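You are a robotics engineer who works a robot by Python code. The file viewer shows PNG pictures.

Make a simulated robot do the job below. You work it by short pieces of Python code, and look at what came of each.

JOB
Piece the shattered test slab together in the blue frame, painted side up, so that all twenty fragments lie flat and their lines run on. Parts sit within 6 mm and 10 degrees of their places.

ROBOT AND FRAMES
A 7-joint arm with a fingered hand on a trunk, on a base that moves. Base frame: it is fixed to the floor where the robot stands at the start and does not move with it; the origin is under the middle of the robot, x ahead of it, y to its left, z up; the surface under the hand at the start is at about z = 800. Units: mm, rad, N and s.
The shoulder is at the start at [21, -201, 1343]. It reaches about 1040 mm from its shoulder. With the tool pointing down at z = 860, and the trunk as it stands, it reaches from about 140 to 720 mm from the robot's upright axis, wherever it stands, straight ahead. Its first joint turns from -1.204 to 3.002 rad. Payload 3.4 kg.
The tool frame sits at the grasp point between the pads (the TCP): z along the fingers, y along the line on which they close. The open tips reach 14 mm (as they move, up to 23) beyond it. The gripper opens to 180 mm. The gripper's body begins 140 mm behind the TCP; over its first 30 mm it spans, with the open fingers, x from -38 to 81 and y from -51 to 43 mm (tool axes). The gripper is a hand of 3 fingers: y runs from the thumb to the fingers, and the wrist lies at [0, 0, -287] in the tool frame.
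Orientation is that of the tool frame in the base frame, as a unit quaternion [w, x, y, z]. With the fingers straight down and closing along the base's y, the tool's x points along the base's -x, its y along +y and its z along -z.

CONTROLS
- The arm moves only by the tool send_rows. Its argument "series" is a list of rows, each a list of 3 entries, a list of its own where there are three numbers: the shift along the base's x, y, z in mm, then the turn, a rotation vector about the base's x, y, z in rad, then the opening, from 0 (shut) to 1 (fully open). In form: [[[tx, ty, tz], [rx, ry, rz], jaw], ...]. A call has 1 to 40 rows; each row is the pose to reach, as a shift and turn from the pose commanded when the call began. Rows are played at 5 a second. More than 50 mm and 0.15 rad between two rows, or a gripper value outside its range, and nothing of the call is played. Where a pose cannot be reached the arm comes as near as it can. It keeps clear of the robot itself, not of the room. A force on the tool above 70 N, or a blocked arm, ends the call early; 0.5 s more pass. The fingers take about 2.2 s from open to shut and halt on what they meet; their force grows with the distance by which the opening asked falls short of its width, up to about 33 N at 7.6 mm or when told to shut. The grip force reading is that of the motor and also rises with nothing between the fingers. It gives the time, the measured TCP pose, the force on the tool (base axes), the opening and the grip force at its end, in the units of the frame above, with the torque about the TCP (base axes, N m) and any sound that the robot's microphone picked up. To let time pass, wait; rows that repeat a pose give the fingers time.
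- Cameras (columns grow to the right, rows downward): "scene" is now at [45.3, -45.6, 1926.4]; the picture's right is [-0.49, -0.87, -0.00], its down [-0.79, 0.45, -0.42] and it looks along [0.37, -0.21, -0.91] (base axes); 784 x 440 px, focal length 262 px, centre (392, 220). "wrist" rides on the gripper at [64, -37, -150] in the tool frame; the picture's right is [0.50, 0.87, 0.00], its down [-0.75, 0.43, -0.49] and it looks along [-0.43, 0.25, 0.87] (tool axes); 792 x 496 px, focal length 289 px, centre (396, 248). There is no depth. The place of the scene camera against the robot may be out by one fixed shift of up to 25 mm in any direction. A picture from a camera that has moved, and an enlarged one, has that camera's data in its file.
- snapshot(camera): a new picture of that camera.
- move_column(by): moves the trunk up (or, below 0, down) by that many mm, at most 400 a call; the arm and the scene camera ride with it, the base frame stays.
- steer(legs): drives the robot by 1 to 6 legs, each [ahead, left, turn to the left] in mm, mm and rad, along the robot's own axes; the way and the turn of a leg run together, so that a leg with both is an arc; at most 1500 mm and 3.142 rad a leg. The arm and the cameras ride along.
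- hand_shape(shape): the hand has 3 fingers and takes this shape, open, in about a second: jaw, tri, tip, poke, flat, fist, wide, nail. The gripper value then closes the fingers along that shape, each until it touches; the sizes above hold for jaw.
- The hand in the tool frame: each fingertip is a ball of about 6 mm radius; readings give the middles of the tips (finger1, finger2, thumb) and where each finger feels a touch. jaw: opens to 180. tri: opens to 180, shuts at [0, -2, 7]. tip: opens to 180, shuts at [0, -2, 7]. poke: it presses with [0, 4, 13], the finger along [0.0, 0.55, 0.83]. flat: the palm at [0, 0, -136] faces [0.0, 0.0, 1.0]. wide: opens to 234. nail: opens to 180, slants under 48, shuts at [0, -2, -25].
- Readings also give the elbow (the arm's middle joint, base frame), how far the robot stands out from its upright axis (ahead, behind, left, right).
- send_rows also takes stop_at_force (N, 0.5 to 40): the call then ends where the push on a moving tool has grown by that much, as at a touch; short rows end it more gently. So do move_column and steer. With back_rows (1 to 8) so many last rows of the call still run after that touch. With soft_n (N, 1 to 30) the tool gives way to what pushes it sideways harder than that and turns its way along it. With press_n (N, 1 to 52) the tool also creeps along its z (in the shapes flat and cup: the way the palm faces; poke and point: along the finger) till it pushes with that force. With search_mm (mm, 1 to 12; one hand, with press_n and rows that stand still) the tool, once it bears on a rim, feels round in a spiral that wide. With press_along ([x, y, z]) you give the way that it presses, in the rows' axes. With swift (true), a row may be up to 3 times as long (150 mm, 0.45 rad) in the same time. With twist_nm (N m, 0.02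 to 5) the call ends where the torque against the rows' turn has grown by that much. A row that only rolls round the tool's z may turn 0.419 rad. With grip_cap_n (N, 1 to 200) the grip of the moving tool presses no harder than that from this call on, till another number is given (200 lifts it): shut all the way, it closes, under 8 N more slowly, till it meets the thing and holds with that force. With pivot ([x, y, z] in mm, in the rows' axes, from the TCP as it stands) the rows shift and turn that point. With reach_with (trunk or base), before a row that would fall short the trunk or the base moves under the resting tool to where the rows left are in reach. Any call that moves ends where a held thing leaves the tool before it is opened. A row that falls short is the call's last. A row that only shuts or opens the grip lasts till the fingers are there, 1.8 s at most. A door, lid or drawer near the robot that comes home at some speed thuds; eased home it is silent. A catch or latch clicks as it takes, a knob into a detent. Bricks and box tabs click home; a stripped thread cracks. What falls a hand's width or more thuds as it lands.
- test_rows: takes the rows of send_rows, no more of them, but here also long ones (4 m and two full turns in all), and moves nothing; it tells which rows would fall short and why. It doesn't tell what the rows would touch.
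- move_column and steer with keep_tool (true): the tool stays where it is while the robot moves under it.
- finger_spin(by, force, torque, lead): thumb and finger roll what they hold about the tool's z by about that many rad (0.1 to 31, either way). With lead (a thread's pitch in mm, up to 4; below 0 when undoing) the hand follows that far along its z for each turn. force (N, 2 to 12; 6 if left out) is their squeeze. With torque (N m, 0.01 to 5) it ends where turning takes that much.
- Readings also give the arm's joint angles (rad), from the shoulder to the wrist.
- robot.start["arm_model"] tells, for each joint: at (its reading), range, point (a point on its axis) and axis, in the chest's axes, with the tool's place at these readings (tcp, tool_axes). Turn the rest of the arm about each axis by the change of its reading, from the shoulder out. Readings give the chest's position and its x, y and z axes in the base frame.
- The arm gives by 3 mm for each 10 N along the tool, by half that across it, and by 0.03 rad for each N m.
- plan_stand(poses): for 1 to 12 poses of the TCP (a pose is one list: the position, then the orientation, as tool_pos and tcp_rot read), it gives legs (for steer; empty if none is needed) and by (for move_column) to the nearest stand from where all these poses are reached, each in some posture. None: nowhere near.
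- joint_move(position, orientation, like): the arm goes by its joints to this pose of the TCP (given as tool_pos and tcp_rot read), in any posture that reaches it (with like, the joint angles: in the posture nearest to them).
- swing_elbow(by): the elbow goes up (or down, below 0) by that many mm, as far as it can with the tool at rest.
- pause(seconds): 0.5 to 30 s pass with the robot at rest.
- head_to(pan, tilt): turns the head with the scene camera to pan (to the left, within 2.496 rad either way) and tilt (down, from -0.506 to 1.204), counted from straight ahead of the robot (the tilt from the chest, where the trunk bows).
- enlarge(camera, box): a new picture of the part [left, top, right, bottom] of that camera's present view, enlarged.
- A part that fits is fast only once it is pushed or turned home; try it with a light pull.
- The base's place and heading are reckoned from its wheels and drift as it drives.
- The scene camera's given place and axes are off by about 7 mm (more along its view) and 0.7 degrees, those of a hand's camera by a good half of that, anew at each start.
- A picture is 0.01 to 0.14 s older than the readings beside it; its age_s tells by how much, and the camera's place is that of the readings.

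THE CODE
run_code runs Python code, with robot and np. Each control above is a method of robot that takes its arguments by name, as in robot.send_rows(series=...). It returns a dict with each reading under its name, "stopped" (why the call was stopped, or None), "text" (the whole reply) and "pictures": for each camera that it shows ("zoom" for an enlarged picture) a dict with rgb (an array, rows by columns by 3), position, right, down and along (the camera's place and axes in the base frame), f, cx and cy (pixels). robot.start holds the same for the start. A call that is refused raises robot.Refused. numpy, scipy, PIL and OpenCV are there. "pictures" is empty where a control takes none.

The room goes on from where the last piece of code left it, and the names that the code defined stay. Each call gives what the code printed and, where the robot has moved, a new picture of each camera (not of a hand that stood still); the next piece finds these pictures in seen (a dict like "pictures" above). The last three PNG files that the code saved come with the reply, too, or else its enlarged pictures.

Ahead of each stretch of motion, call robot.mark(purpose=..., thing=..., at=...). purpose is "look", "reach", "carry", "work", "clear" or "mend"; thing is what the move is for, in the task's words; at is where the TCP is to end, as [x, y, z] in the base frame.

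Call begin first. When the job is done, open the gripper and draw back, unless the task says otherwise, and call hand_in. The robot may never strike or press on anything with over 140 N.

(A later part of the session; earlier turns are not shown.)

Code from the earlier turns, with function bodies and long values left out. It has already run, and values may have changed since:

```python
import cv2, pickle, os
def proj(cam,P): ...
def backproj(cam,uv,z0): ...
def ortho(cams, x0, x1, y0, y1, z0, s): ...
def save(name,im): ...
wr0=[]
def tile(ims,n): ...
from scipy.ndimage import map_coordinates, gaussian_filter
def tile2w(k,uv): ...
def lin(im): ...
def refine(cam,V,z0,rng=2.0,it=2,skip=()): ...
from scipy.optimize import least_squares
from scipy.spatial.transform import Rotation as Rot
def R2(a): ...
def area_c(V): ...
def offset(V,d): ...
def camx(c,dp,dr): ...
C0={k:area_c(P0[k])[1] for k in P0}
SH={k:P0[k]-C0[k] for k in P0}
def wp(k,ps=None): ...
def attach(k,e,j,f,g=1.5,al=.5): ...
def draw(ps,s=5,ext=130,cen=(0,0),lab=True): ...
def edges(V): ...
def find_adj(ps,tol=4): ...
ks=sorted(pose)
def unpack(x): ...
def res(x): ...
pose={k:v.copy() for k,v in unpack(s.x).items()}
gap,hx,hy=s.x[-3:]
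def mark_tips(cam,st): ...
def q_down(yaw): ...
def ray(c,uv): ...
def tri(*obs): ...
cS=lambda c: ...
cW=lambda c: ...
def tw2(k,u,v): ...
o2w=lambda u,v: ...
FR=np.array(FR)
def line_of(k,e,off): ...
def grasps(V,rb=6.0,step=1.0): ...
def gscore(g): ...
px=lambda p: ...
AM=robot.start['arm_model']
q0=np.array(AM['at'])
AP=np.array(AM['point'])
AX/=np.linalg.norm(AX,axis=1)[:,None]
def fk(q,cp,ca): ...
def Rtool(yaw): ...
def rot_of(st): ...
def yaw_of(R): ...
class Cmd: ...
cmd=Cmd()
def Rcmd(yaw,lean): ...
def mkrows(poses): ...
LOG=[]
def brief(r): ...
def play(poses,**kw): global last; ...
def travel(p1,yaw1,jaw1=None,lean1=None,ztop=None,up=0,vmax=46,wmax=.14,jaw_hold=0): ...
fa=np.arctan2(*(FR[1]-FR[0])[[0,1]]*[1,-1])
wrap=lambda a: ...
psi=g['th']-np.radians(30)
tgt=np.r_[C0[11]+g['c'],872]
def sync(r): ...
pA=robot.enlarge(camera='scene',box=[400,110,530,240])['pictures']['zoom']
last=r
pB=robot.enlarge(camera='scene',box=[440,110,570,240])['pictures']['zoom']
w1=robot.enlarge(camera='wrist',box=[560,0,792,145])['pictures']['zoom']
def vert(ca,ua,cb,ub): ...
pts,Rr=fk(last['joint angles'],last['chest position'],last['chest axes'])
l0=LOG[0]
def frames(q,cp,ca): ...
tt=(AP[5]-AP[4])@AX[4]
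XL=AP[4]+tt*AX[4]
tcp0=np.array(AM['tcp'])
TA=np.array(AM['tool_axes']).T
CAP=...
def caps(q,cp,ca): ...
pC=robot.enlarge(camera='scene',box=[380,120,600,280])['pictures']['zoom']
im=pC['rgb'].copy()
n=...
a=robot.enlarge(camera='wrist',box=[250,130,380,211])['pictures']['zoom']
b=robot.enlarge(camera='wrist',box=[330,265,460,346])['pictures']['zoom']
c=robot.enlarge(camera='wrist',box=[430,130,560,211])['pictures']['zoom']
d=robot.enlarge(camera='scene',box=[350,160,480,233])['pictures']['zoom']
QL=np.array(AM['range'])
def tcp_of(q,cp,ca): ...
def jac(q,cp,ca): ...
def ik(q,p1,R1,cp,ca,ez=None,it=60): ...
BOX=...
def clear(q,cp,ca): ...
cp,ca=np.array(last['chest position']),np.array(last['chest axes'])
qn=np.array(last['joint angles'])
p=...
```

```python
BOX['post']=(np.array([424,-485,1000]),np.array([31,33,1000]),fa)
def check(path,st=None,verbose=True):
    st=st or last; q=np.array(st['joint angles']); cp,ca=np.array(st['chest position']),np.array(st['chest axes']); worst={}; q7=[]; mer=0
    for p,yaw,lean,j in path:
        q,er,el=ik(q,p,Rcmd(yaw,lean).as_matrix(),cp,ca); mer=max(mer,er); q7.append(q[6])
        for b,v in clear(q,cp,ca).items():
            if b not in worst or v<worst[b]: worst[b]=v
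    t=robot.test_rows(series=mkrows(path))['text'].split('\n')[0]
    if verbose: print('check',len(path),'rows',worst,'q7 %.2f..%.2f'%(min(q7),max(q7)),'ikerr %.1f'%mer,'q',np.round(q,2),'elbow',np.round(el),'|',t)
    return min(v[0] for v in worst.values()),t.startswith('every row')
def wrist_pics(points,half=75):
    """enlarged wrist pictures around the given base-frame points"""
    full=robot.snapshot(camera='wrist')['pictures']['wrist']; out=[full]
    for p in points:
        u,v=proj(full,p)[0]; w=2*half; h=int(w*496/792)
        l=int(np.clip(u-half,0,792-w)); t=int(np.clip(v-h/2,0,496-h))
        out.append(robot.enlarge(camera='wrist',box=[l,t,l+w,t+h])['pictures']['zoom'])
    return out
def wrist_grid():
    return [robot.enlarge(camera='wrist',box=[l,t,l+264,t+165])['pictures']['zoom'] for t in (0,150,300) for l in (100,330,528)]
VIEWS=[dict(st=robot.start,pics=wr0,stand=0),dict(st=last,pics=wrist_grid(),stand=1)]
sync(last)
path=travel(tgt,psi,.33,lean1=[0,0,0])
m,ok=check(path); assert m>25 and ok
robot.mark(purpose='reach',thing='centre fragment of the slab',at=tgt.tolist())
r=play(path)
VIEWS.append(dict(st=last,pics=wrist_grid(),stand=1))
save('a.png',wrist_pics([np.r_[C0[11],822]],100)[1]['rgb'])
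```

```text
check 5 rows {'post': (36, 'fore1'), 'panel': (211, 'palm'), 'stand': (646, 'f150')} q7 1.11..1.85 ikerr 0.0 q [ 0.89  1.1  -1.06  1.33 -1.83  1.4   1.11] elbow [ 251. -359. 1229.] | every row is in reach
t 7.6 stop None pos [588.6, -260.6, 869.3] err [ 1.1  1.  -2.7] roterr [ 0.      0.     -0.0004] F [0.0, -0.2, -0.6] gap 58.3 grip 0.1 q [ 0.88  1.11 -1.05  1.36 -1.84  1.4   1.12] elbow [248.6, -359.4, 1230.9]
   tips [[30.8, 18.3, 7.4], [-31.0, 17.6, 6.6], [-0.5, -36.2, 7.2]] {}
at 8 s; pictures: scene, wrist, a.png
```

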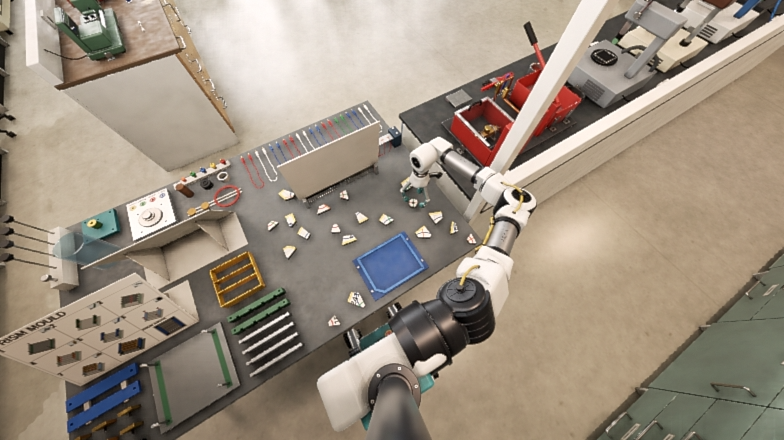

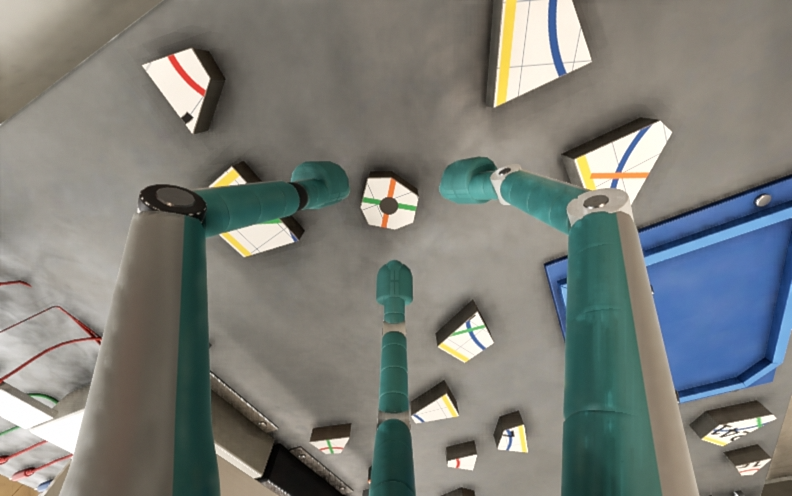

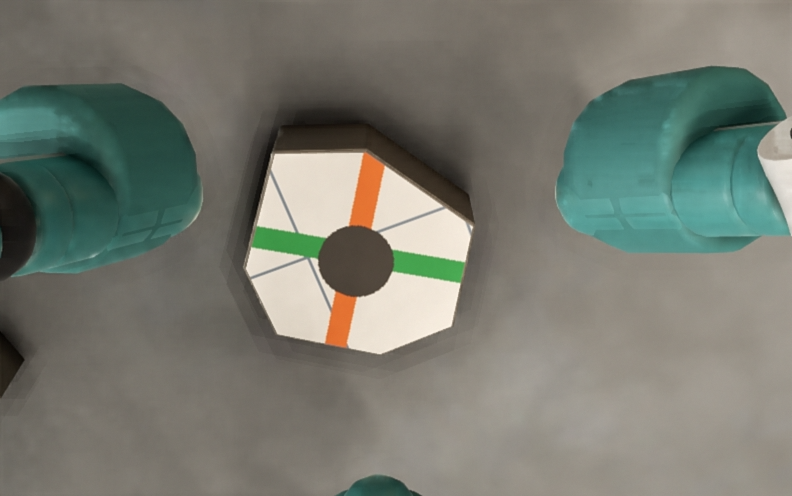

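```python
def camR(c): return np.c_[c['right'],c['down'],c['along']]
for v in VIEWS:
    c=v['pics'][0]; R=rot_of(v['st']).as_matrix(); print(np.round(R.T@(c['position']-v['st']['tool_pos']),2),np.round((R.T@camR(c)).T.ravel(),4),c['position'],v['pics'][-1]['position'])
def wcorr(c,cal):
    Rc=camR(c); U,_,Vt=np.linalg.svd(Rc); Rc=U@Vt; R=Rc@Rot.from_rotvec(cal[3:6]).as_matrix(); d=dict(c)
    d['position']=c['position']+Rc@cal[:3]; d['right'],d['down'],d['along']=R.T; return d
def samp(c,uv,order=1):
    if '_f' not in c: c['_f']=[c['rgb'][...,i].astype(np.float32) for i in range(3)]
    return np.stack([map_coordinates(ch,[uv[...,1]-.5,uv[...,0]-.5],order=order,mode='nearest') for ch in c['_f']],-1)
def prep(c):
    if '_f' not in c: c['_f']=[c['rgb'][...,i].astype(np.float32) for i in range(3)]
    return c
def edge_pts(cams,A,B,N,rng,kind='piece',step=1.0,end=1.5):
    """A,B: 3D ends, N: 3D outward normal in the face's plane. Returns rays (camera frame), offsets along N, s"""
    l=np.linalg.norm(B-A); m=min(end,l*.25); s=np.linspace(m,l-m,max(3,int(l/step)))/l
    P0_=A+s[:,None]*(B-A); best=np.full(len(s),-1); bf=np.zeros(len(s))
    for i,c in enumerate(cams):
        h,w=c['rgb'].shape[:2]; ok=np.ones(len(s),bool)
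        for sg in (-1,1):
            uv,z=proj(c,P0_+sg*(rng+1)*N); ok&=(z>30)&(uv[:,0]>2)&(uv[:,0]<w-2)&(uv[:,1]>2)&(uv[:,1]<h-2)
        u=ok&(c['f']>bf); best[u]=i; bf[u]=c['f']
    rays=[];offs=[];ss=[];wts=[]
    for i in set(best)-{-1}:
        c=cams[i]; sel=best==i; P=P0_[sel]
        uv0,z=proj(c,P); uv1,_=proj(c,P+N); tv_=proj(c,P+(B-A)/l)[0]-uv0; tv_/=np.linalg.norm(tv_,axis=1)[:,None]
        dv=uv1-uv0; ppm=np.abs(dv[:,0]*tv_[:,1]-dv[:,1]*tv_[:,0]); pm=np.median(ppm)
        dd=.25/pm; d=np.arange(-rng-3/pm,rng+3/pm,dd)
        I=samp(c,proj(c,P[:,None]+d[None,:,None]*N)[0]); Y=I[...,0]*.5+I[...,1]*.5
        G=-np.gradient(gaussian_filter(Y,(0,2.5)),axis=1); G[:,np.abs(d)>rng]=0
        k=8; ins=np.roll(I,k,1); out=np.roll(I,-k,1)
        if kind=='piece': good=(ins[...,0]>150)&(ins[...,1]>135)&(ins[...,0]>ins[...,2]*.9)&(out[...,0]<ins[...,0]*.8)
        else: good=(ins[...,2]>ins[...,0]*1.2)&(ins[...,1]>120)&(ins[...,2]>ins[...,1]*1.05)&(out[...,2]>out[...,1]*1.05)
        teal=(out[...,1]>out[...,0]*1.25)&(out[...,1]>out[...,2]*.98)
        Gm=np.where(good&~teal,G,0); j=Gm.argmax(1); ar=np.arange(len(j)); j=np.clip(j,1,len(d)-2)
        g0,gm,gp=G[ar,j],G[ar,j-1],G[ar,j+1]; ok=(Gm[ar,j]>(2.0 if kind=='piece' else 1.2))&(g0>=gm)&(g0>=gp)&(gm>0)&(gp>0)
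        o=d[j]+dd*.5*(gm-gp)/np.minimum(gm-2*g0+gp,-1e-6)
        X=P+o[:,None]*N; ry=(X-c['position'])@camR(c); ry/=ry[:,2:3]
        rays+=list(ry[ok]); offs+=list(o[ok]); ss+=list(s[sel][ok]); wts+=list(ppm[ok])
    return np.array(rays).reshape(-1,3),np.array(offs),np.array(ss),np.array(wts)
def poly_meas(cams,V,z,rng,kind='piece',sign=1,step=1.0):
    out=[]
    for e,(a,b,t,n,l) in enumerate(edges(V)):
        ry,o,s,w=edge_pts(cams,np.r_[a,z],np.r_[b,z],sign*np.r_[n,0],rng,kind,step)
        for i in range(len(o)): out.append((e,ry[i],a+(b-a)*s[i]+sign*n*o[i],w[i]))
    return out
def fit2d(cams,shape,p,z,rngs=(5,2.5,1.2),kind='piece',shape2=None):
    p=np.array(p,float); shapes=[(shape,1)] if kind=='piece' else [(shape,-1),(shape2,1)]
    for rng in rngs:
        n=[];d=[];X=[];M=[]
        for si,(sh,sg) in enumerate(shapes):
            m=poly_meas(cams,sh@R2(p[2]).T+p[:2],z,rng,kind,sg,1.0 if kind=='piece' else 2.5); E=edges(sh)
            for e,ry,x,w in m: n.append(E[e][3]); d.append(E[e][3]@E[e][0]); X.append(x); M.append((si,e,ry,w))
        if len(X)<12: return p,dict(n=len(X),rms=9,cond=0,M=[],ne=0)
        n,d,X=map(np.array,(n,d,X)); p0=p.copy()
        f=lambda q:np.r_[(((X-q[:2])@R2(q[2]))*n).sum(1)-d,.03*(q-p0)*[1,1,30]]
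        s=least_squares(f,p,loss='cauchy',f_scale=max(.15,rng/6),x_scale=[1,1,.03]); p=s.x
    e=f(p)[:-3]; inl=np.abs(e)<.7; J=np.c_[n,((X-p[:2])@R2(p[2])*n[:,::-1]*[1,-1]).sum(1)/(20 if kind=='piece' else 100)][inl]
    return p,dict(n=int(inl.sum()),rms=round(float(np.sqrt(np.mean(e[inl]**2))),2) if inl.any() else 9,cond=round(float(np.sqrt(max(0,np.linalg.eigvalsh(J.T@J)[0]))),1),M=[m for m,i in zip(M,inl) if i],ne=len({m[:2] for m,i in zip(M,inl) if i}))
FC=(FR[0,:2]+FR[2,:2])/2; FSH=(FR[:,:2]-FC)@R2(fa); print(np.round(FSH,1))
WP={k:np.r_[C0[k],0.] for k in ks}; WP['F']=np.r_[FC,fa]
cal=np.zeros(6)
for vi,v in enumerate(VIEWS):
    cams=[wcorr(prep(c),cal) for c in v['pics']]; v['fit']={}
    for k in ks:
        p,inf=fit2d(cams,SH[k],WP[k],825,(8,5,2.5,1.5))
        if inf['n']>40 and inf['cond']>2: v['fit'][k]=(p,inf); print(vi,k,np.round((p-WP[k])*[1,1,57.3],1),inf['n'],inf['rms'],inf['cond'])
    p,inf=fit2d(cams,FSH,WP['F'],820.5,(6,4,2,1.5),'frame',offset(FSH,9.8)); v['fit']['F']=(p,inf); print(vi,'F',np.round((p-WP['F'])*[1,1,57.3],1),inf['n'],inf['rms'],inf['cond'])
```

```text
[  63.1  -37.  -149.7] [ 4.998e-01  8.662e-01 -8.000e-04 -7.546e-01  4.350e-01 -4.913e-01
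 -4.252e-01  2.462e-01  8.710e-01] [ 413.5 -208.9 1167.2] [ 413.5 -208.9 1167.2]
[  62.13  -37.88 -149.13] [ 0.4983  0.8669 -0.0018 -0.7543  0.4327 -0.4938 -0.4273  0.2473  0.8697] [ 447.  -231.  1133.1] [ 447.  -231.  1133.1]
[  64.41  -38.5  -150.1 ] [ 0.4997  0.8661  0.0016 -0.7533  0.4355 -0.4929 -0.4275  0.2451  0.8701] [ 560.3 -330.1 1019.4] [ 560.3 -330.1 1019.4]
[[  84.2  103.4]
 [  84.2 -103.8]
 [ -84.2 -103.4]
 [ -83.6   80.7]
 [ -59.3  104.7]]
0 1 [ 3.7  5.6 -0. ] 77 0.13 4.0
0 2 [3.9 4.7 0.3] 86 0.23 4.8
0 3 [ 2.4  2.9 -0.1] 111 0.2 4.5
0 5 [ 3.3  4.6 -0.2] 119 0.32 5.3
0 6 [ 2.5  4.7 -1.4] 71 0.23 3.7
0 7 [ 1.4  2.7 -0.2] 98 0.26 4.7
0 8 [ 1.3  2.  -0.1] 155 0.31 7.8
0 9 [ 1.1  3.1 -0.1] 139 0.26 5.4
0 10 [ 1.1  1.6 -0.2] 140 0.17 6.7
0 11 [ 0.9  1.4 -0. ] 117 0.14 3.2
0 12 [ 1.2  1.5 -0.2] 181 0.24 8.5
0 13 [ 0.9  1.7 -0.2] 60 0.08 3.4
0 14 [ 0.8  1.3 -0. ] 178 0.08 8.3
0 15 [0.7 1.4 0.1] 180 0.07 8.6
0 18 [-0.   2.4  0.7] 124 0.35 6.3
0 19 [0.1 3.  0.4] 60 0.28 3.7
0 F [0.4 1.8 0.1] 457 0.36 10.7
1 1 [ 5.1  7.2 -0.2] 78 0.15 4.0
1 2 [5.3 5.8 0.2] 82 0.18 4.7
1 3 [ 3.6  3.7 -0.1] 116 0.24 4.6
1 4 [4.  2.7 0.1] 69 0.14 4.1
1 5 [ 4.5  5.8 -0.7] 111 0.29 5.2
1 6 [ 3.6  6.  -1.6] 76 0.28 4.0
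1 7 [ 2.7  3.3 -0.1] 97 0.24 4.9
1 8 [ 2.5  2.4 -0. ] 156 0.29 7.8
1 9 [ 2.4  3.5 -0.1] 138 0.25 5.4
1 10 [ 2.3  1.8 -0.2] 141 0.14 6.7
1 12 [ 2.1  2.1 -0. ] 127 0.1 6.9
1 13 [ 2.   2.6 -0.1] 64 0.11 2.8
1 14 [2.5 1.5 0.1] 179 0.07 8.4
1 15 [2.4 1.9 0.2] 180 0.13 8.6
1 18 [1.6 2.6 0.8] 155 0.36 7.2
1 19 [1.  3.6 0.3] 46 0.2 3.0
1 F [1.9 1.8 0.1] 462 0.32 10.8
2 4 [ 5.7 -3.1  0.1] 123 0.13 5.6
2 7 [ 6.  -4.3  0.4] 70 0.1 3.6
2 8 [ 6.4 -3.6  0.4] 155 0.16 7.7
2 9 [ 6.7 -4.2  0.1] 158 0.14 6.2
2 10 [ 6.9 -3.6  0.3] 153 0.18 7.2
2 11 [ 7.3 -2.3  0.6] 111 0.25 3.2
2 12 [ 6.3 -1.8  0.2] 116 0.21 6.4
2 13 [ 6.8 -0.7 -0.6] 109 0.3 5.2
2 14 [ 8.9 -2.8  0.2] 114 0.14 5.8
2 15 [-7.1 -2.7  0.2] 81 0.04 4.6
2 18 [ 7.9 -5.9  0.3] 150 0.27 7.3
2 F [ 8.5 -3.7  0.2] 128 0.2 3.3
at 8 s; pictures: none, as the robot has not moved
```

```python
tz=[robot.enlarge(camera='wrist',box=b)['pictures']['zoom'] for b in ([280,145,412,228],[330,240,462,323],[400,145,532,228])]
ims=[]
for c in tz:
    im=np.clip(c['rgb'].astype(float)*1.5,0,255).astype(np.uint8)
    for x in range(0,792,50): cv2.line(im,(x,0),(x,8),(255,255,0),1); cv2.putText(im,str(x),(x,20),0,.35,(255,255,0),1)
    for y in range(0,496,50): cv2.line(im,(0,y),(8,y),(255,255,0),1); cv2.putText(im,str(y),(10,y+4),0,.35,(255,255,0),1)
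    ims.append(im)
save('a.png',tile(ims,2))
```

```text
at 8 s; pictures: a.png
```

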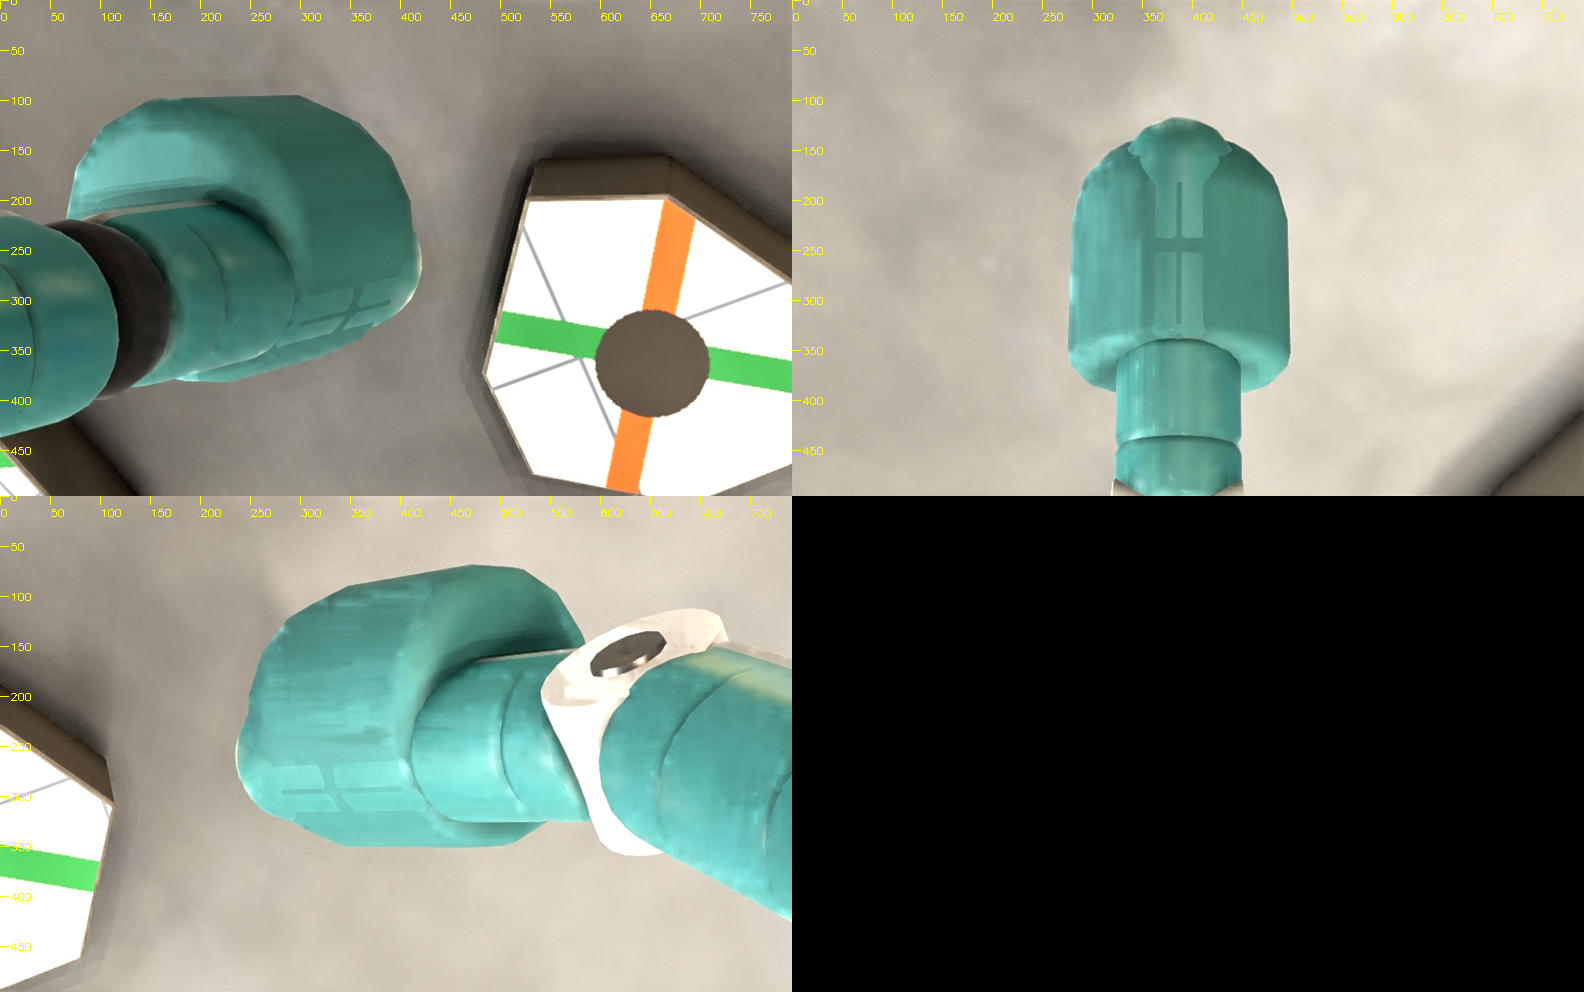

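```python
RC0=np.array([[.5,.8660,0],[-.7540,.4353,-.4919],[-.4260,.2460,.8706]]).T; U_,_,Vt_=np.linalg.svd(RC0); RC0=U_@Vt_; PC0=np.array([64.,-37,-150])
def tipsn(r_): return np.array([[r_*np.cos(a),r_*np.sin(a),7.2] for a in np.radians([30,150,270])])
TIPOBS=[]
for c,uv,i in ((tz[2],(299,261),0),(tz[1],(387,171.5),1),(tz[0],(359,263),2)):
    TIPOBS.append((tipsn(35.4)[i],np.array([(uv[0]-c['cx'])/c['f'],(uv[1]-c['cy'])/c['f']])))
VIEWS[2]['fit'].pop(15)
def pack_obs(inf,k,maxn=60):
    M=inf['M']; idx=np.linspace(0,len(M)-1,min(maxn,len(M))).astype(int); M=[M[i] for i in idx]
    shs=[SH[k]] if k!='F' else [FSH,offset(FSH,9.8)]; E=[edges(s_) for s_ in shs]
    return dict(ray=np.array([m[2] for m in M]),n=np.array([E[m[0]][m[1]][3] for m in M]),d=np.array([E[m[0]][m[1]][3]@E[m[0]][m[1]][0] for m in M]),w=np.array([min(1,m[3]/3) for m in M]),si=np.array([m[0] for m in M]),e=np.array([m[1] for m in M]))
def ba(views,cal0,z0,sp=.7,sr=.0015,verbose=True):
    objs=sorted({v.get('key',{}).get(k,(k,0)) for v in views for k in v['fit']},key=str); oi={o:i for i,o in enumerate(objs)}
    obs=[(vi,k,oi[v.get('key',{}).get(k,(k,0))],pack_obs(v['fit'][k][1],k,60 if k!='F' else 160),v.get('dz',{}).get(k,0)) for vi,v in enumerate(views) for k in v['fit']]
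    ini=np.zeros((len(objs),3))
    for vi,k,o,_,_ in obs: ini[o]=views[vi]['fit'][k][0]
    nv=len(views); ns=max(v['stand'] for v in views)+1
    x0=np.r_[cal0,z0,0,-4.5,np.zeros(10),np.zeros(6*nv),np.zeros(3*ns),ini.ravel()]
    def un(x): return x[:6],x[6],x[7],x[8],x[9:19].reshape(2,5),x[19:19+6*nv].reshape(nv,6),x[19+6*nv:19+6*nv+3*ns].reshape(ns,3),x[19+6*nv+3*ns:].reshape(-1,3)
    def f(x):
        cal,z,sc,dzf,fe,dv,ds,P=un(x); r=[]; cs=[]
        for vi,v in enumerate(views):
            c=wcorr(v['pics'][0],cal); s_=ds[v['stand']]; Rz=Rot.from_euler('z',s_[2]).as_matrix(); o=np.array([385,-25,0])
            cs.append((Rz@(c['position']+dv[vi,:3]-o)+o+[s_[0],s_[1],0],Rz@Rot.from_rotvec(dv[vi,3:]).as_matrix()@camR(c)))
        for vi,k,o,ob,dz in obs:
            p,R=cs[vi]; D=ob['ray']@R.T; X=p[:2]+D[:,:2]*((z+dz+(dzf if k=='F' else 0)-p[2])/D[:,2])[:,None]
            e=(((X-P[o,:2])@R2(P[o,2]))*ob['n']).sum(1)-ob['d']*(1+sc)
            if k=='F': e=e-fe[ob['si'],ob['e']]
            r.append(e*ob['w']/.3)
        Rc=RC0@Rot.from_rotvec(cal[3:]).as_matrix(); pc=PC0+RC0@cal[:3]
        for t,m in TIPOBS: y=Rc.T@(t-pc); r.append((y[:2]-m*y[2])/.4)
        r+=[cal[:3]/3,cal[3:]/.006,(dv[:,:3]/sp).ravel(),(dv[:,3:]/sr).ravel(),ds[1]*[100,100,1e4],(ds/[3,3,.005]).ravel(),fe.ravel()/1.]
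        return np.concatenate(r)
    xs=np.r_[1,1,1,.005,.005,.005,1,.005,1,np.ones(10),np.tile([1,1,1,.002,.002,.002],nv),np.tile([1,1,.003],ns),np.tile([1,1,.02],len(objs))]
    s=least_squares(f,x0,x_scale=xs,loss='soft_l1',f_scale=2,max_nfev=15); out=un(s.x); sd=np.sqrt(np.diag(np.linalg.inv(s.jac.T@s.jac)))
    if verbose:
        print('cal',np.round(out[0],4),'+-',np.round(sd[:6],4)); print('z',out[1].round(2),'scale',out[2].round(4),'rim',out[3].round(2),'+-',np.round(sd[6:9],4),'rms',np.sqrt(np.mean(s.fun**2))*.3)
        print('frame edges',np.round(out[4],2)); print(np.round(out[5]*[1,1,1,1e3,1e3,1e3],2)); print(np.round(out[6],4))
    return out,objs
out,objs=ba(VIEWS,np.zeros(6),825)
```

```text
cal [-2.1815e+00  5.1930e-01  1.1800e-02 -7.0000e-04  2.5000e-03 -3.3000e-03] +- [1.2918e+00 1.9640e+00 2.7551e+00 1.0000e-03 3.0000e-03 5.2000e-03]
z 824.99 scale 0.0029 rim -4.26 +- [3.5731 0.0083 0.0875] rms 0.24475786530471133
frame edges [[-0.59 -0.11  0.54  0.45 -0.  ]
 [-0.95 -0.39  0.18  0.26  0.13]]
[[ 1.73 -1.49 -0.91  1.08 -0.2  -0.1 ]
 [ 1.99 -2.68 -0.33 -0.98 -0.34  0.98]
 [-2.91  0.48  1.25 -0.61  0.14 -0.41]]
[[ 1.8166e+00 -1.5683e+00  2.3000e-03]
 [ 1.7490e-01  1.7660e-01 -3.0000e-04]]
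at 8 s; pictures: none, as the robot has not moved
```

```python
for t,m in TIPOBS:
    y=RC0.T@(t-PC0); print(np.round(y,1),np.round(m*y[2]-y[:2],2))
for v in VIEWS:
    st=v['st']; c=v['pics'][0]; R=camR(c)@RC0.T; p=c['position']-R@PC0
    pf,Rf=tcp_of(st['joint angles'],np.array(st['chest position']),st['chest axes'])
    print('from cam',np.round(p,1),'read',st['tool_pos'],'fk',np.round(pf,1),np.round((Rot.from_matrix(R)*rot_of(st).inv()).as_rotvec(),4))
out,objs=ba(VIEWS,np.zeros(6),825,sp=.3,sr=.001)
```

```text
[ 30.7 -28.4 164.5] [-0.12 -5.36]
[  0.   17.9 190.6] [-1.03 -4.21]
[-30.6 -28.4 164.5] [-1.34 -5.17]
from cam [ 477.4 -171.9 1017.1] read [476.6, -171.9, 1017.5] fk [ 474.4 -166.5 1020.2] [ 0.0003  0.001  -0.0002]
from cam [ 503.4 -184.2  982.8] read [501.2, -183.9, 983.5] fk [ 499.3 -181.1  986.6] [ 0.0026 -0.0005 -0.0019]
from cam [ 589.5 -262.   869.5] read [588.6, -260.6, 869.3] fk [ 586.6 -256.   873.8] [ 0.0004 -0.0019 -0.0003]
cal [-2.1962e+00  5.6900e-01  1.5000e-02 -6.0000e-04  2.4000e-03 -3.3000e-03] +- [1.3105e+00 1.9632e+00 2.7695e+00 7.0000e-04 3.0000e-03 5.2000e-03]
z 824.98 scale 0.0031 rim -4.28 +- [3.5578 0.0079 0.0868] rms 0.2599761439530619
frame edges [[-0.59 -0.13  0.54  0.46 -0.  ]
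 [-0.94 -0.41  0.18  0.27  0.13]]
[[ 1.57 -1.36 -0.87  1.02 -0.21 -0.15]
 [ 1.94 -2.64 -0.29 -1.03 -0.34  0.97]
 [-2.92  0.43  1.26 -0.54  0.19 -0.38]]
[[ 1.8942e+00 -1.6200e+00  2.3000e-03]
 [ 1.6420e-01  1.9810e-01 -4.0000e-04]]
at 8 s; pictures: none, as the robot has not moved
```

```python
import types
_ls=least_squares
def gn(f,x0,x_scale,it=8,hub=2.,**kw):
    x=np.array(x0,float)
    for i in range(it):
        r=f(x); J=np.empty((len(r),len(x)))
        for j in range(len(x)):
            h=np.zeros(len(x)); h[j]=x_scale[j]*1e-3; J[:,j]=(f(x+h)-r)/h[j]
        w=np.ones(len(r)) if i<2 else 1/np.sqrt(np.sqrt(1+(r/hub)**2))
        dx=np.linalg.lstsq(J*w[:,None]*x_scale,-r*w,rcond=None)[0]*x_scale; x+=dx
        if i>=2 and np.abs(dx/x_scale).max()<.02: break
    return types.SimpleNamespace(x=x,fun=f(x),jac=J)
def run_ba(*a,**k):
    global least_squares
    least_squares=lambda f,x0,x_scale,**kw:gn(f,x0,x_scale)
    try: return ba(*a,**k)
    finally: least_squares=_ls
out,objs=run_ba(VIEWS,np.zeros(6),825)
```

```text
cal [ 9.7950e-01  5.3494e+00  3.3713e+00  4.6000e-03 -5.0000e-04 -3.7000e-03] +- [3.9880e-01 3.0770e-01 1.0539e+00 9.0000e-04 2.1000e-03 3.5000e-03]
z 821.44 scale 0.0107 rim -4.42 +- [1.606  0.0047 0.0789] rms 0.10379036022071116
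frame edges [[-0.04 -0.51  0.15 -0.12 -0.48]
 [-0.45 -0.81 -0.29 -0.38 -0.45]]
[[ 0.07  0.03 -0.46 -0.95 -0.31  0.05]
 [ 0.83 -0.05  0.   -1.96  0.36  0.46]
 [-0.94  0.01  0.45  2.51  1.43 -0.16]]
[[ 1.2342  0.6179  0.0013]
 [-0.     -0.     -0.    ]]
at 8 s; pictures: none, as the robot has not moved
```

```python
cal,ZTAB,sc,dzf,fe,dv,ds,Pm=out; cal=cal.copy(); ZTAB=float(ZTAB); ZRIM=ZTAB+dzf
def offs(V,ds_):
    L=[(n,n@a+d) for (a,b,t,n,l),d in zip(edges(V),ds_)]
    return np.array([np.linalg.solve(np.array([L[i-1][0],L[i][0]]),[L[i-1][1],L[i][1]]) for i in range(len(V))])
FOUT=offs(offset(FSH,9.8)*(1+sc),fe[1]); FSH=offs(FSH*(1+sc),fe[0]); print(np.round(FSH,2),np.round(FOUT,2))
SH0=SH; SH={k:SH0[k]*(1+sc) for k in ks}; LAY={k:np.r_[pose[k][:2]*(1+sc),pose[k][2]] for k in ks}; gap*=1+sc;hx*=1+sc;hy*=1+sc; print('slab',2*hx,2*hy,gap)
for o,p in zip(objs,Pm): WP[o[0]]=p.copy()
A_=np.array([np.r_[C0[o[0]],1] for o in objs if o[0]!='F']); B_=np.array([WP[o[0]][:2] for o in objs if o[0]!='F']); Tm=np.linalg.lstsq(A_,B_,rcond=None)[0]
for k in ks:
    if (k,0) not in objs: WP[k]=np.r_[np.r_[C0[k],1]@Tm,0]
ZT={k:ZTAB for k in ks}; ZT['F']=ZRIM; SIG={k:(.5 if (k,0) in objs else 2.) for k in ks}; SIG['F']=.05
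print({k:np.round(v,3).tolist() for k,v in WP.items()})
def tool_from_cam(c):
    R=camR(c)@(RC0@Rot.from_rotvec(cal[3:]).as_matrix()).T; return c['position']-R@(PC0+RC0@cal[:3]),R
def moved(c,d):
    R=Rot.from_rotvec(d[3:]).as_matrix(); o=dict(c); o['position']=c['position']+d[:3]
    for a in ('right','down','along'): o[a]=R@c[a]
    return o
ODO=np.zeros(3)
def odo(c):
    o=np.array([385,-25,0]); R=Rot.from_euler('z',ODO[2]).as_matrix(); d=moved(c,np.r_[0,0,0,0,0,ODO[2]]); d['position']=R@(c['position']-o)+o+[ODO[0],ODO[1],0]; return d
def obs_of(M,k):
    shs=[SH[k]] if k!='F' else [FSH,FOUT]; E=[edges(s_) for s_ in shs]
    return dict(ray=np.array([m[2] for m in M]),n=np.array([E[m[0]][m[1]][3] for m in M]),d=np.array([E[m[0]][m[1]][3]@E[m[0]][m[1]][0] for m in M]),w=np.array([min(1,m[3]/3) for m in M]))
def locate(pics,free={},held=None,full3d=(),sp=1.0,first=(4,2,1.2),use=None,verbose=True,maxd=420):
    """free: {k:sigma}; held: (k,pose_in_tool(xyz,yaw offset)); returns dict"""
    base=[odo(wcorr(prep(c),cal)) for c in pics]; d=np.zeros(6); P={};Z={};S_={};TL={}
    tp,tR=tool_from_cam(base[0])
    for k in (use or list(WP)):
        if held and k==held[0]: continue
        if np.linalg.norm(WP[k][:2]-tp[:2])>maxd: continue
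        P[k]=WP[k].copy(); Z[k]=ZT[k]; S_[k]=free.get(k,SIG[k])
    hk=None
    if held:
        hk=held[0]; X=tp+tR@held[1]; P[hk]=np.r_[X[:2],yaw_of(Rot.from_matrix(tR))+held[2]]; Z[hk]=X[2]; S_[hk]=3.; zh0=held[1][2]
    P_0={k:v.copy() for k,v in P.items()}; Z_0=dict(Z); f3=list(full3d)+([hk] if held else [])
    for it,rngs in enumerate((first,(1.2,.9))):
        cams=[moved(c,d) for c in base]; fits={}
        for k in P:
            p,inf=fit2d(cams,SH[k] if k!='F' else FSH,P[k],Z[k],rngs,'piece' if k!='F' else 'frame',FOUT)
            if inf['n']>=25 and inf['rms']<.4 and inf['ne']>=2 and np.linalg.norm(p[:2]-P[k][:2])<max(6,first[0]*1.5): fits[k]=(p,inf)
        kk=list(fits); ob={k:obs_of(fits[k][1]['M'],k) for k in kk}; ff=[k for k in f3 if k in kk]
        def f(x,parts=False):
            c=moved(base[0],x[:6]); p=c['position']; R=camR(c); r=[]; pr={}
            for i,k in enumerate(kk):
                q=x[6+3*i:9+3*i]; o=ob[k]; D=o['ray']@R.T; z=Z_0[k]; nn=np.array([0,0,1.])
                if k in ff:
                    e3=x[6+3*len(kk)+3*ff.index(k):][:3]; z=z+e3[0]; nn=np.array([e3[1],e3[2],1.])
                    if k==hk: t_,R_=tool_from_cam(c); r.append([((R_.T@(np.r_[q[:2],z]-t_))[2]-zh0)/.5])
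                    r.append(e3/[3,.02 if k==hk else .1,.02 if k==hk else .1])
                X=p+D*((np.r_[q[:2],z]-p)@nn/(D@nn))[:,None]
                e=(((X[:,:2]-q[:2])@R2(q[2]))*o['n']).sum(1)-o['d']; pr[k]=e; r.append(e*o['w']/.4)
                r.append((q-P_0[k])*[1,1,30 if k!='F' else 100]/S_[k])
            r.append(x[:6]/[sp,sp,1.,.003,.003,.002*sp]); return pr if parts else np.concatenate(r)
        x0=np.r_[d,np.concatenate([fits[k][0] for k in kk]),np.zeros(3*len(ff))]
        s=gn(f,x0,np.r_[1,1,1,.003,.003,.003,np.tile([1,1,.02],len(kk)),np.tile([1,.02,.02],len(ff))],it=6,hub=1.); d=s.x[:6]
        for i,k in enumerate(kk): P[k]=s.x[6+3*i:9+3*i].copy()
        for i,k in enumerate(ff): e3=s.x[6+3*len(kk)+3*i:][:3]; Z[k]=Z_0[k]+e3[0]; TL[k]=np.degrees(e3[1:])
    pr=f(s.x,True); cams=[moved(c,d) for c in base]; tp,tR=tool_from_cam(cams[0]); M=Rot.from_matrix(tR); yw=cmd.yaw+wrap(yaw_of(M)-cmd.yaw); ln=(M*Rtool(yw).inv()).as_rotvec()
    L=dict(p=tp,R=tR,yaw=yw,lean=ln,P={k:P[k] for k in kk},Z=Z,TL=TL,cams=cams,d=d,fits=fits)
    if held and hk in kk: L['held']=(hk,tR.T@(np.r_[P[hk][:2],Z[hk]]-tp),wrap(P[hk][2]-yw))
    if verbose:
        print('cam shift',np.round(d[:3],2),np.round(d[3:]*1e3,1),'tool',np.round(tp,2),'tool-cmd',np.round(tp-cmd.p,2),'yaw-cmd %.2f'%np.degrees(yw-cmd.yaw),'lean-cmd',np.round(np.degrees(ln-cmd.lean),2))
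        print('  seen',{k:(fits[k][1]['n'],round(float(np.sqrt(np.mean(pr[k]**2))),2)) for k in kk})
        for k in kk:
            if k in free or k in ff: print('  ',k,'moved',np.round((P[k]-P_0[k])*[1,1,57.3],2),'z %.2f'%Z[k],'tilt',np.round(TL.get(k,0),2),'cond',fits[k][1]['cond'],'edges',fits[k][1]['ne'])
    return L
def overlay(L,i,extra=()):
    c=L['cams'][i]; im=c['rgb'].copy()
    def pl(V,z,col):
        uv,zz=proj(c,np.c_[V,np.full(len(V),z)])
        if (zz>20).all(): cv2.polylines(im,[np.int32((uv-.5)*16)],True,col,1,cv2.LINE_AA,4)
    for k,p in L['P'].items(): pl((SH[k] if k!='F' else FSH)@R2(p[2]).T+p[:2],L['Z'][k],(255,0,255))
    for V,z in extra: pl(V,z,(0,200,255))
    return im
L=locate(VIEWS[2]['pics'],free={11:3})
def grasps2(V,step=1.0):
    G=grasps(V,rb=12.0,step=step)
    for g in G: g['r']-=6
    return sorted(G,key=gscore)
_g=grasps
import inspect
for g in grasps2(SH[11])[:5]: print(g['es'],round(np.degrees(g['th'])),'r %.1f mg %.1f'%(g['r'],g['mg']),np.round(g['dev']),np.round(g['c'],1))
```

```text
[[  85.1   104.06]
 [  85.1  -104.44]
 [ -85.29 -104.02]
 [ -84.61   81.18]
 [ -60.28  105.36]] [[  94.59  113.91]
 [  94.59 -114.07]
 [ -94.79 -113.6 ]
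 [ -94.06   85.4 ]
 [ -63.94  115.33]]
slab 207.19335899307455 167.3601529386055 1.67224268618994
{1: [807.992, 365.845, 0.008], 2: [792.54, 283.217, 0.008], 3: [773.373, 131.478, 0.007], 4: [793.639, 13.802, 0.002], 5: [699.67, 255.088, -0.001], 6: [651.803, 340.374, -0.001], 7: [649.805, 121.063, 0.003], 8: [645.902, -4.148, 0.007], 9: [575.625, 92.167, 0.005], 10: [580.935, -100.385, 0.005], 11: [595.526, -256.262, 0.01], 12: [700.391, -288.578, 0.004], 13: [679.372, -373.575, 0.004], 14: [441.031, -216.398, 0.005], 15: [480.62, -312.439, 0.007], 16: [394.711, -349.664, 0.0], 17: [310.907, -386.358, 0.0], 18: [324.071, 173.845, 0.006], 19: [291.002, 285.432, 0.01], 20: [930.543, 255.667, 0.0], 'F': [389.156, -19.673, 0.049]}
cam shift [-0.2   0.16  1.27] [0.4 2.1 0.7] tool [ 588.93 -261.75  870.72] tool-cmd [ 1.44 -0.15 -1.28] yaw-cmd 0.00 lean-cmd [0.05 0.01 0.  ]
  seen {4: (124, 0.12), 7: (70, 0.1), 8: (157, 0.13), 9: (161, 0.1), 10: (161, 0.18), 11: (113, 0.12), 12: (117, 0.13), 13: (112, 0.13), 14: (137, 0.16), 15: (135, 0.09), 'F': (168, 0.19)}
   11 moved [0.68 0.01 0.09] z 821.44 tilt 0 cond 3.3 edges 7
at 8 s; pictures: none, as the robot has not moved
```

```python
RP=12.
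def contact(V,E,c,d):
    """pad centre comes in along -d toward c; returns ball radius r, normal, signed margin, edge"""
    best=None
    for e,(a,b,t,n,l) in enumerate(E):
        if n@d>.05:
            R_=(n@(a-c)+RP)/(n@d); s=(c+R_*d-a)@t
            if 0<=s<=l: return R_-6,n,min(s,l-s),e
    for e,v in enumerate(V):
        w=v-c; al=w@d; pe=w[0]*d[1]-w[1]*d[0]
        if abs(pe)<RP:
            R_=al+np.sqrt(RP**2-pe**2)
            if best is None or R_-6>best[0]: best=(R_-6,(c+R_*d-v)/RP,0.,-1-e)
    return best
def grasps2(V,step=2.0):
    E=edges(V); out=[]
    for th in np.radians(np.arange(0,120,step)):
        D=[np.array([np.cos(th+i*2*np.pi/3),np.sin(th+i*2*np.pi/3)]) for i in range(3)]; c=np.zeros(2); ok=False
        for it in range(25):
            C=[contact(V,E,c,d) for d in D]
            if any(x is None for x in C): break
            rs=np.array([x[0] for x in C])
            if np.ptp(rs)<.02: ok=True; break
            A=np.array([np.r_[x[1]/(x[1]@d),1] for x,d in zip(C,D)]); dc=np.linalg.lstsq(A,rs,rcond=None)[0][:2]; c=c+dc*min(1,3/max(1e-9,np.linalg.norm(dc)))
        if not ok: continue
        dev=np.array([np.degrees(np.arcsin(x[1][0]*d[1]-x[1][1]*d[0])) for x,d in zip(C,D)])
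        out.append(dict(th=th,c=c,r=rs.mean(),es=tuple(x[3] for x in C),mg=min(x[2] for x in C),mgs=np.array([x[2] for x in C]),dev=dev))
    return sorted(out,key=gscore)
def gscore(g): return np.abs(g['dev']).max()+1.2*np.maximum(0,5-g['mgs']).sum()+.4*np.linalg.norm(g['c'])+.3*abs(g['dev'].mean())
GR={k:grasps2(SH[k]) for k in ks}
def gshow(k,g): print(k,g['es'],'th',round(np.degrees(g['th'])),'r %.1f'%g['r'],'mg',np.round(g['mgs'],1),'dev',np.round(g['dev']),'c',np.round(g['c'],1),'score %.0f'%gscore(g))
for g in sorted(GR[11],key=lambda g:g['th'])[::2]: gshow(11,g)
for k in ks: gshow(k,GR[k][0])
```

```text
11 (0, -6, -4) th 0 r 26.8 mg [6.1 0.  0. ] dev [ 2. -1.  9.] c [-1.   1.7] score 22
11 (0, -6, -4) th 4 r 26.8 mg [4.1 0.  0. ] dev [ 6. -8.  1.] c [-0.9  1.4] score 22
11 (0, -6, 2) th 8 r 26.8 mg [1.9 0.  1.6] dev [ 10. -14.  -1.] c [-0.5  1.3] score 29
11 (0, 4, 2) th 12 r 26.7 mg [0.  1.3 4.4] dev [ 14. -15.   3.] c [-0.  1.] score 27
11 (-1, 4, 2) th 16 r 26.8 mg [0.  3.5 7.2] dev [  9. -11.   7.] c [0.4 0.6] score 19
11 (-1, 4, 2) th 20 r 26.8 mg [0.  6.  6.5] dev [ 4. -7. 11.] c [0.7 0.2] score 19
11 (-1, 4, 2) th 24 r 27.0 mg [0.  8.6 3.9] dev [-1. -3. 15.] c [ 0.8 -0.3] score 24
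11 (-1, 4, 2) th 28 r 27.2 mg [0.  8.7 1.5] dev [-6.  1. 19.] c [ 0.7 -0.8] score 31
11 (-1, 4, -3) th 32 r 27.4 mg [0.  5.8 0. ] dev [-11.   5.  20.] c [ 0.4 -1.4] score 34
11 (-1, 4, -3) th 36 r 27.5 mg [0.  2.7 0. ] dev [-18.   9.  15.] c [-0.1 -1.8] score 34
11 (6, -5, -3) th 40 r 27.6 mg [2.5 0.  0. ] dev [-15.  12.  12.] c [-0.8 -2.2] score 31
11 (6, -5, -3) th 44 r 27.6 mg [4.9 0.  0. ] dev [-11.   2.   7.] c [-1.2 -2.6] score 24
11 (6, -5, -3) th 48 r 27.5 mg [7.2 0.  0. ] dev [-7. -6.  0.] c [-1.3 -2.9] score 21
11 (6, -5, -3) th 52 r 27.3 mg [9.4 0.  0. ] dev [ -3. -14.  -8.] c [-1.2 -2.9] score 29
11 (6, -5, -3) th 56 r 26.9 mg [8.5 0.  0. ] dev [  1. -20. -17.] c [-0.9 -2.6] score 36
11 (6, -5, 1) th 60 r 26.4 mg [6.  0.  1.3] dev [  5. -24. -20.] c [-0.8 -1.9] score 39
11 (6, 3, 1) th 64 r 25.9 mg [3.6 0.1 4.3] dev [  9. -27. -16.] c [-0.5 -1.2] score 39
11 (6, 3, 1) th 68 r 25.6 mg [1.4 1.8 7.3] dev [ 13. -23. -12.] c [-0.2 -0.5] score 34
11 (-7, 3, 1) th 72 r 25.4 mg [ 0.   3.5 10.2] dev [ 13. -19.  -8.] c [0.1 0.2] score 29
11 (-7, 3, 1) th 76 r 25.2 mg [0.  5.4 9.4] dev [  7. -15.  -4.] c [0.4 0.7] score 23
11 (-7, 3, 1) th 80 r 25.1 mg [0.  7.5 6.8] dev [  2. -11.  -0.] c [0.7 1. ] score 19
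11 (-7, 3, 1) th 84 r 25.0 mg [0.  9.7 4.5] dev [-3. -7.  4.] c [0.9 1. ] score 15
11 (5, 3, 1) th 88 r 24.9 mg [ 1.3 11.6  2.2] dev [-2. -3.  8.] c [1.2 0.9] score 16
11 (5, 3, 1) th 92 r 25.1 mg [3.2 9.3 0. ] dev [ 2.  1. 12.] c [1.4 0.8] score 22
11 (5, 3, -2) th 96 r 25.2 mg [5.2 7.  0. ] dev [6. 5. 5.] c [1.5 0.7] score 14
11 (5, 3, -2) th 100 r 25.5 mg [7.2 4.9 0. ] dev [10.  9. -2.] c [1.4 0.8] score 18
11 (5, 3, -2) th 104 r 25.7 mg [4.6 3.1 0. ] dev [14. 13. -9.] c [1.1 1.1] score 25
11 (5, 3, 0) th 108 r 25.9 mg [1.8 1.5 1.3] dev [ 18.  17. -10.] c [0.4 1.4] score 33
11 (-6, -4, 0) th 112 r 26.3 mg [0.  0.  3.8] dev [16. 21. -6.] c [-0.2  1.8] score 38
11 (-6, -4, 0) th 116 r 26.6 mg [0. 0. 6.] dev [ 7. 15. -2.] c [-0.7  1.8] score 30
1 (3, 2, 1) th 78 r 21.4 mg [ 3.2 25.7  5.9] dev [ 1. -2.  2.] c [3.7 0.6] score 6
2 (4, -3, -2) th 88 r 29.6 mg [20.3  0.   0. ] dev [-3. -5.  9.] c [ 4.8 -7.4] score 25
3 (3, 2, 1) th 56 r 23.7 mg [ 5.9 32.2  8.2] dev [ 3. -3. -3.] c [ 4.2 -0.9] score 5
4 (0, 2, 1) th 14 r 22.1 mg [ 7.1  8.7 25.5] dev [ 5. -2. -5.] c [2.  2.2] score 7
5 (3, 2, 0) th 28 r 24.4 mg [15.7 23.  19. ] dev [-11.  26. -25.] c [6.2 3.7] score 30
6 (4, 3, 1) th 86 r 24.8 mg [17.4 25.   9. ] dev [-4. -4.  5.] c [ 1.9 -0.5] score 6
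7 (3, 2, 1) th 42 r 20.6 mg [14.3 20.2 13.5] dev [-9.  5. 10.] c [-0.5  0.7] score 11
8 (3, 2, 1) th 68 r 23.6 mg [24.9 22.3 23.3] dev [-15.   7.  13.] c [-4.3  0.1] score 18
9 (3, 2, 0) th 74 r 24.9 mg [18.7 26.7 15.8] dev [ 18.  20. -22.] c [2.9 5. ] score 26
10 (-4, 1, 0) th 64 r 29.5 mg [ 0.   6.5 16.1] dev [ 2. -1.  3.] c [1.7 7.3] score 13
11 (5, 3, -2) th 96 r 25.2 mg [5.2 7.  0. ] dev [6. 5. 5.] c [1.5 0.7] score 14
12 (3, 2, -2) th 78 r 37.2 mg [ 3.8 20.8  0. ] dev [-7.  9. -6.] c [ 8.1 -2.3] score 20
13 (0, 3, 1) th 10 r 20.1 mg [20.3  9.  11.5] dev [ 10.   7. -11.] c [-0.1 -1.3] score 13
14 (0, 3, 1) th 22 r 28.6 mg [21.7 18.7 21.3] dev [ 12.  -7. -12.] c [ 1.5 -1.1] score 13
15 (3, 2, 0) th 86 r 28.6 mg [28.1  8.5 18.3] dev [ -5.  13. -15.] c [-0.8 -0.3] score 16
16 (3, 2, 1) th 32 r 21.1 mg [28.3 16.6 20.9] dev [-16. -20.  21.] c [-6.3  2. ] score 25
17 (0, 2, 1) th 24 r 20.7 mg [ 7.   4.  24.2] dev [-1. -2.  3.] c [-0.6  3.2] score 5
18 (4, 3, 1) th 28 r 29.5 mg [ 7.4 31.9 11.6] dev [-15.  17.  -2.] c [8.  2.9] score 21
19 (0, 2, 1) th 28 r 20.3 mg [11.5 13.8 19.6] dev [  9. -10. -11.] c [ 1.  -0.5] score 12
20 (4, 3, 1) th 82 r 30.4 mg [20.   8.  23.8] dev [-28.  29.  11.] c [-5.6  0.6] score 32
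at 8 s; pictures: none, as the robot has not moved
```

```python
DEPTH=4.0; TIPZ=7.2
def gnear(k,thdeg): return min(GR[k],key=lambda g:abs(np.degrees(g['th'])-thdeg))
def grasp_pose(k,g,Pk,yaw_near):
    c=Pk[:2]+R2(Pk[2])@g['c']; y=g['th']+Pk[2]-np.radians(30); y+=np.round((yaw_near-y)/(2*np.pi/3))*2*np.pi/3
    return np.r_[c,ZT[k]-DEPTH+TIPZ],y
def to_cmd(L,p,yaw):
    """command that brings the seen tool to p,yaw (map frame)"""
    dp=np.array(p)-L['p']; dp[:2]=R2(-ODO[2])@dp[:2]
    return cmd.p+dp,cmd.yaw+(yaw-L['yaw'])
def descend(p1,y1,fz=(.2,.5,.78,.95,1.),fl=(.45,.85,1,1,1),jaw=None):
    p0=cmd.p; need=int(np.ceil(abs(y1-cmd.yaw)/.13))
    if need>2:
        n=need+3; t=np.arange(1,n+1)/n; fl=np.minimum(1,np.arange(1,n+1)/need); fz=np.interp(t,[0,need/n,(n-1)/n,1],[0,.5,.93,1])
    return [(np.r_[p0[:2]+b*(p1[:2]-p0[:2]),p0[2]+a*(p1[2]-p0[2])],cmd.yaw+b*(y1-cmd.yaw),cmd.lean,cmd.jaw if jaw is None else cmd.jaw+b*(jaw-cmd.jaw)) for a,b in zip(fz,fl)]
k=11; g=gnear(11,96); gp,gy=grasp_pose(k,g,L['P'][k],cmd.yaw); pc,yc=to_cmd(L,gp,gy); print(gp,np.degrees(gy))
path=descend(pc,yc); m,ok=check(path); assert m>20 and ok
robot.mark(purpose='reach',thing='centre fragment of the slab',at=pc.tolist())
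r=play(path)
pics=wrist_pics([np.r_[gp[:2],ZTAB]],85)+wrist_grid()
L=locate(pics,free={11:3}); print('want',gp,'is',L['p'])
VIEWS.append(dict(st=last,pics=pics,stand=1,fit=L['fits']))
save('a.png',overlay(L,1))
```

```text
[ 597.73773801 -255.49845197  824.6373353 ] 66.65260396810456
check 7 rows {'post': (37, 'fore1'), 'panel': (178, 'f270'), 'stand': (676, 'f150')} q7 0.57..0.97 ikerr 0.1 q [ 0.87  1.04 -1.09  1.24 -1.85  1.32  0.57] elbow [ 264. -345. 1210.] | every row is in reach
t 10.1 stop None pos [597.5, -253.8, 827.3] err [1.2 1.6 1.4] roterr [ 0.0039 -0.0022 -0.0028] F [-0.7, -0.1, 0.1] gap 58.6 grip 0.1 q [ 0.87  1.04 -1.09  1.27 -1.86  1.33  0.59] elbow [262.5, -347.5, 1211.6]
   tips [[30.8, 18.3, 7.4], [-31.0, 17.6, 6.6], [-0.5, -36.2, 7.2]] {}
cam shift [-0.36  1.09  1.22] [-1.5  1.8  1.2] tool [ 597.41 -253.5   827.92] tool-cmd [1.11 1.85 2.  ] yaw-cmd -0.08 lean-cmd [0.06 0.05 0.  ]
  seen {8: (155, 0.18), 10: (110, 0.2), 11: (111, 0.13), 12: (164, 0.1), 14: (38, 0.07), 15: (181, 0.07), 'F': (242, 0.2)}
   11 moved [ 0.8  -0.06 -0.3 ] z 821.44 tilt 0 cond 3.2 edges 7
want [ 597.73773801 -255.49845197  824.6373353 ] is [ 597.41285002 -253.49949514  827.91713224]
at 10 s; pictures: scene, wrist, a.png
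```

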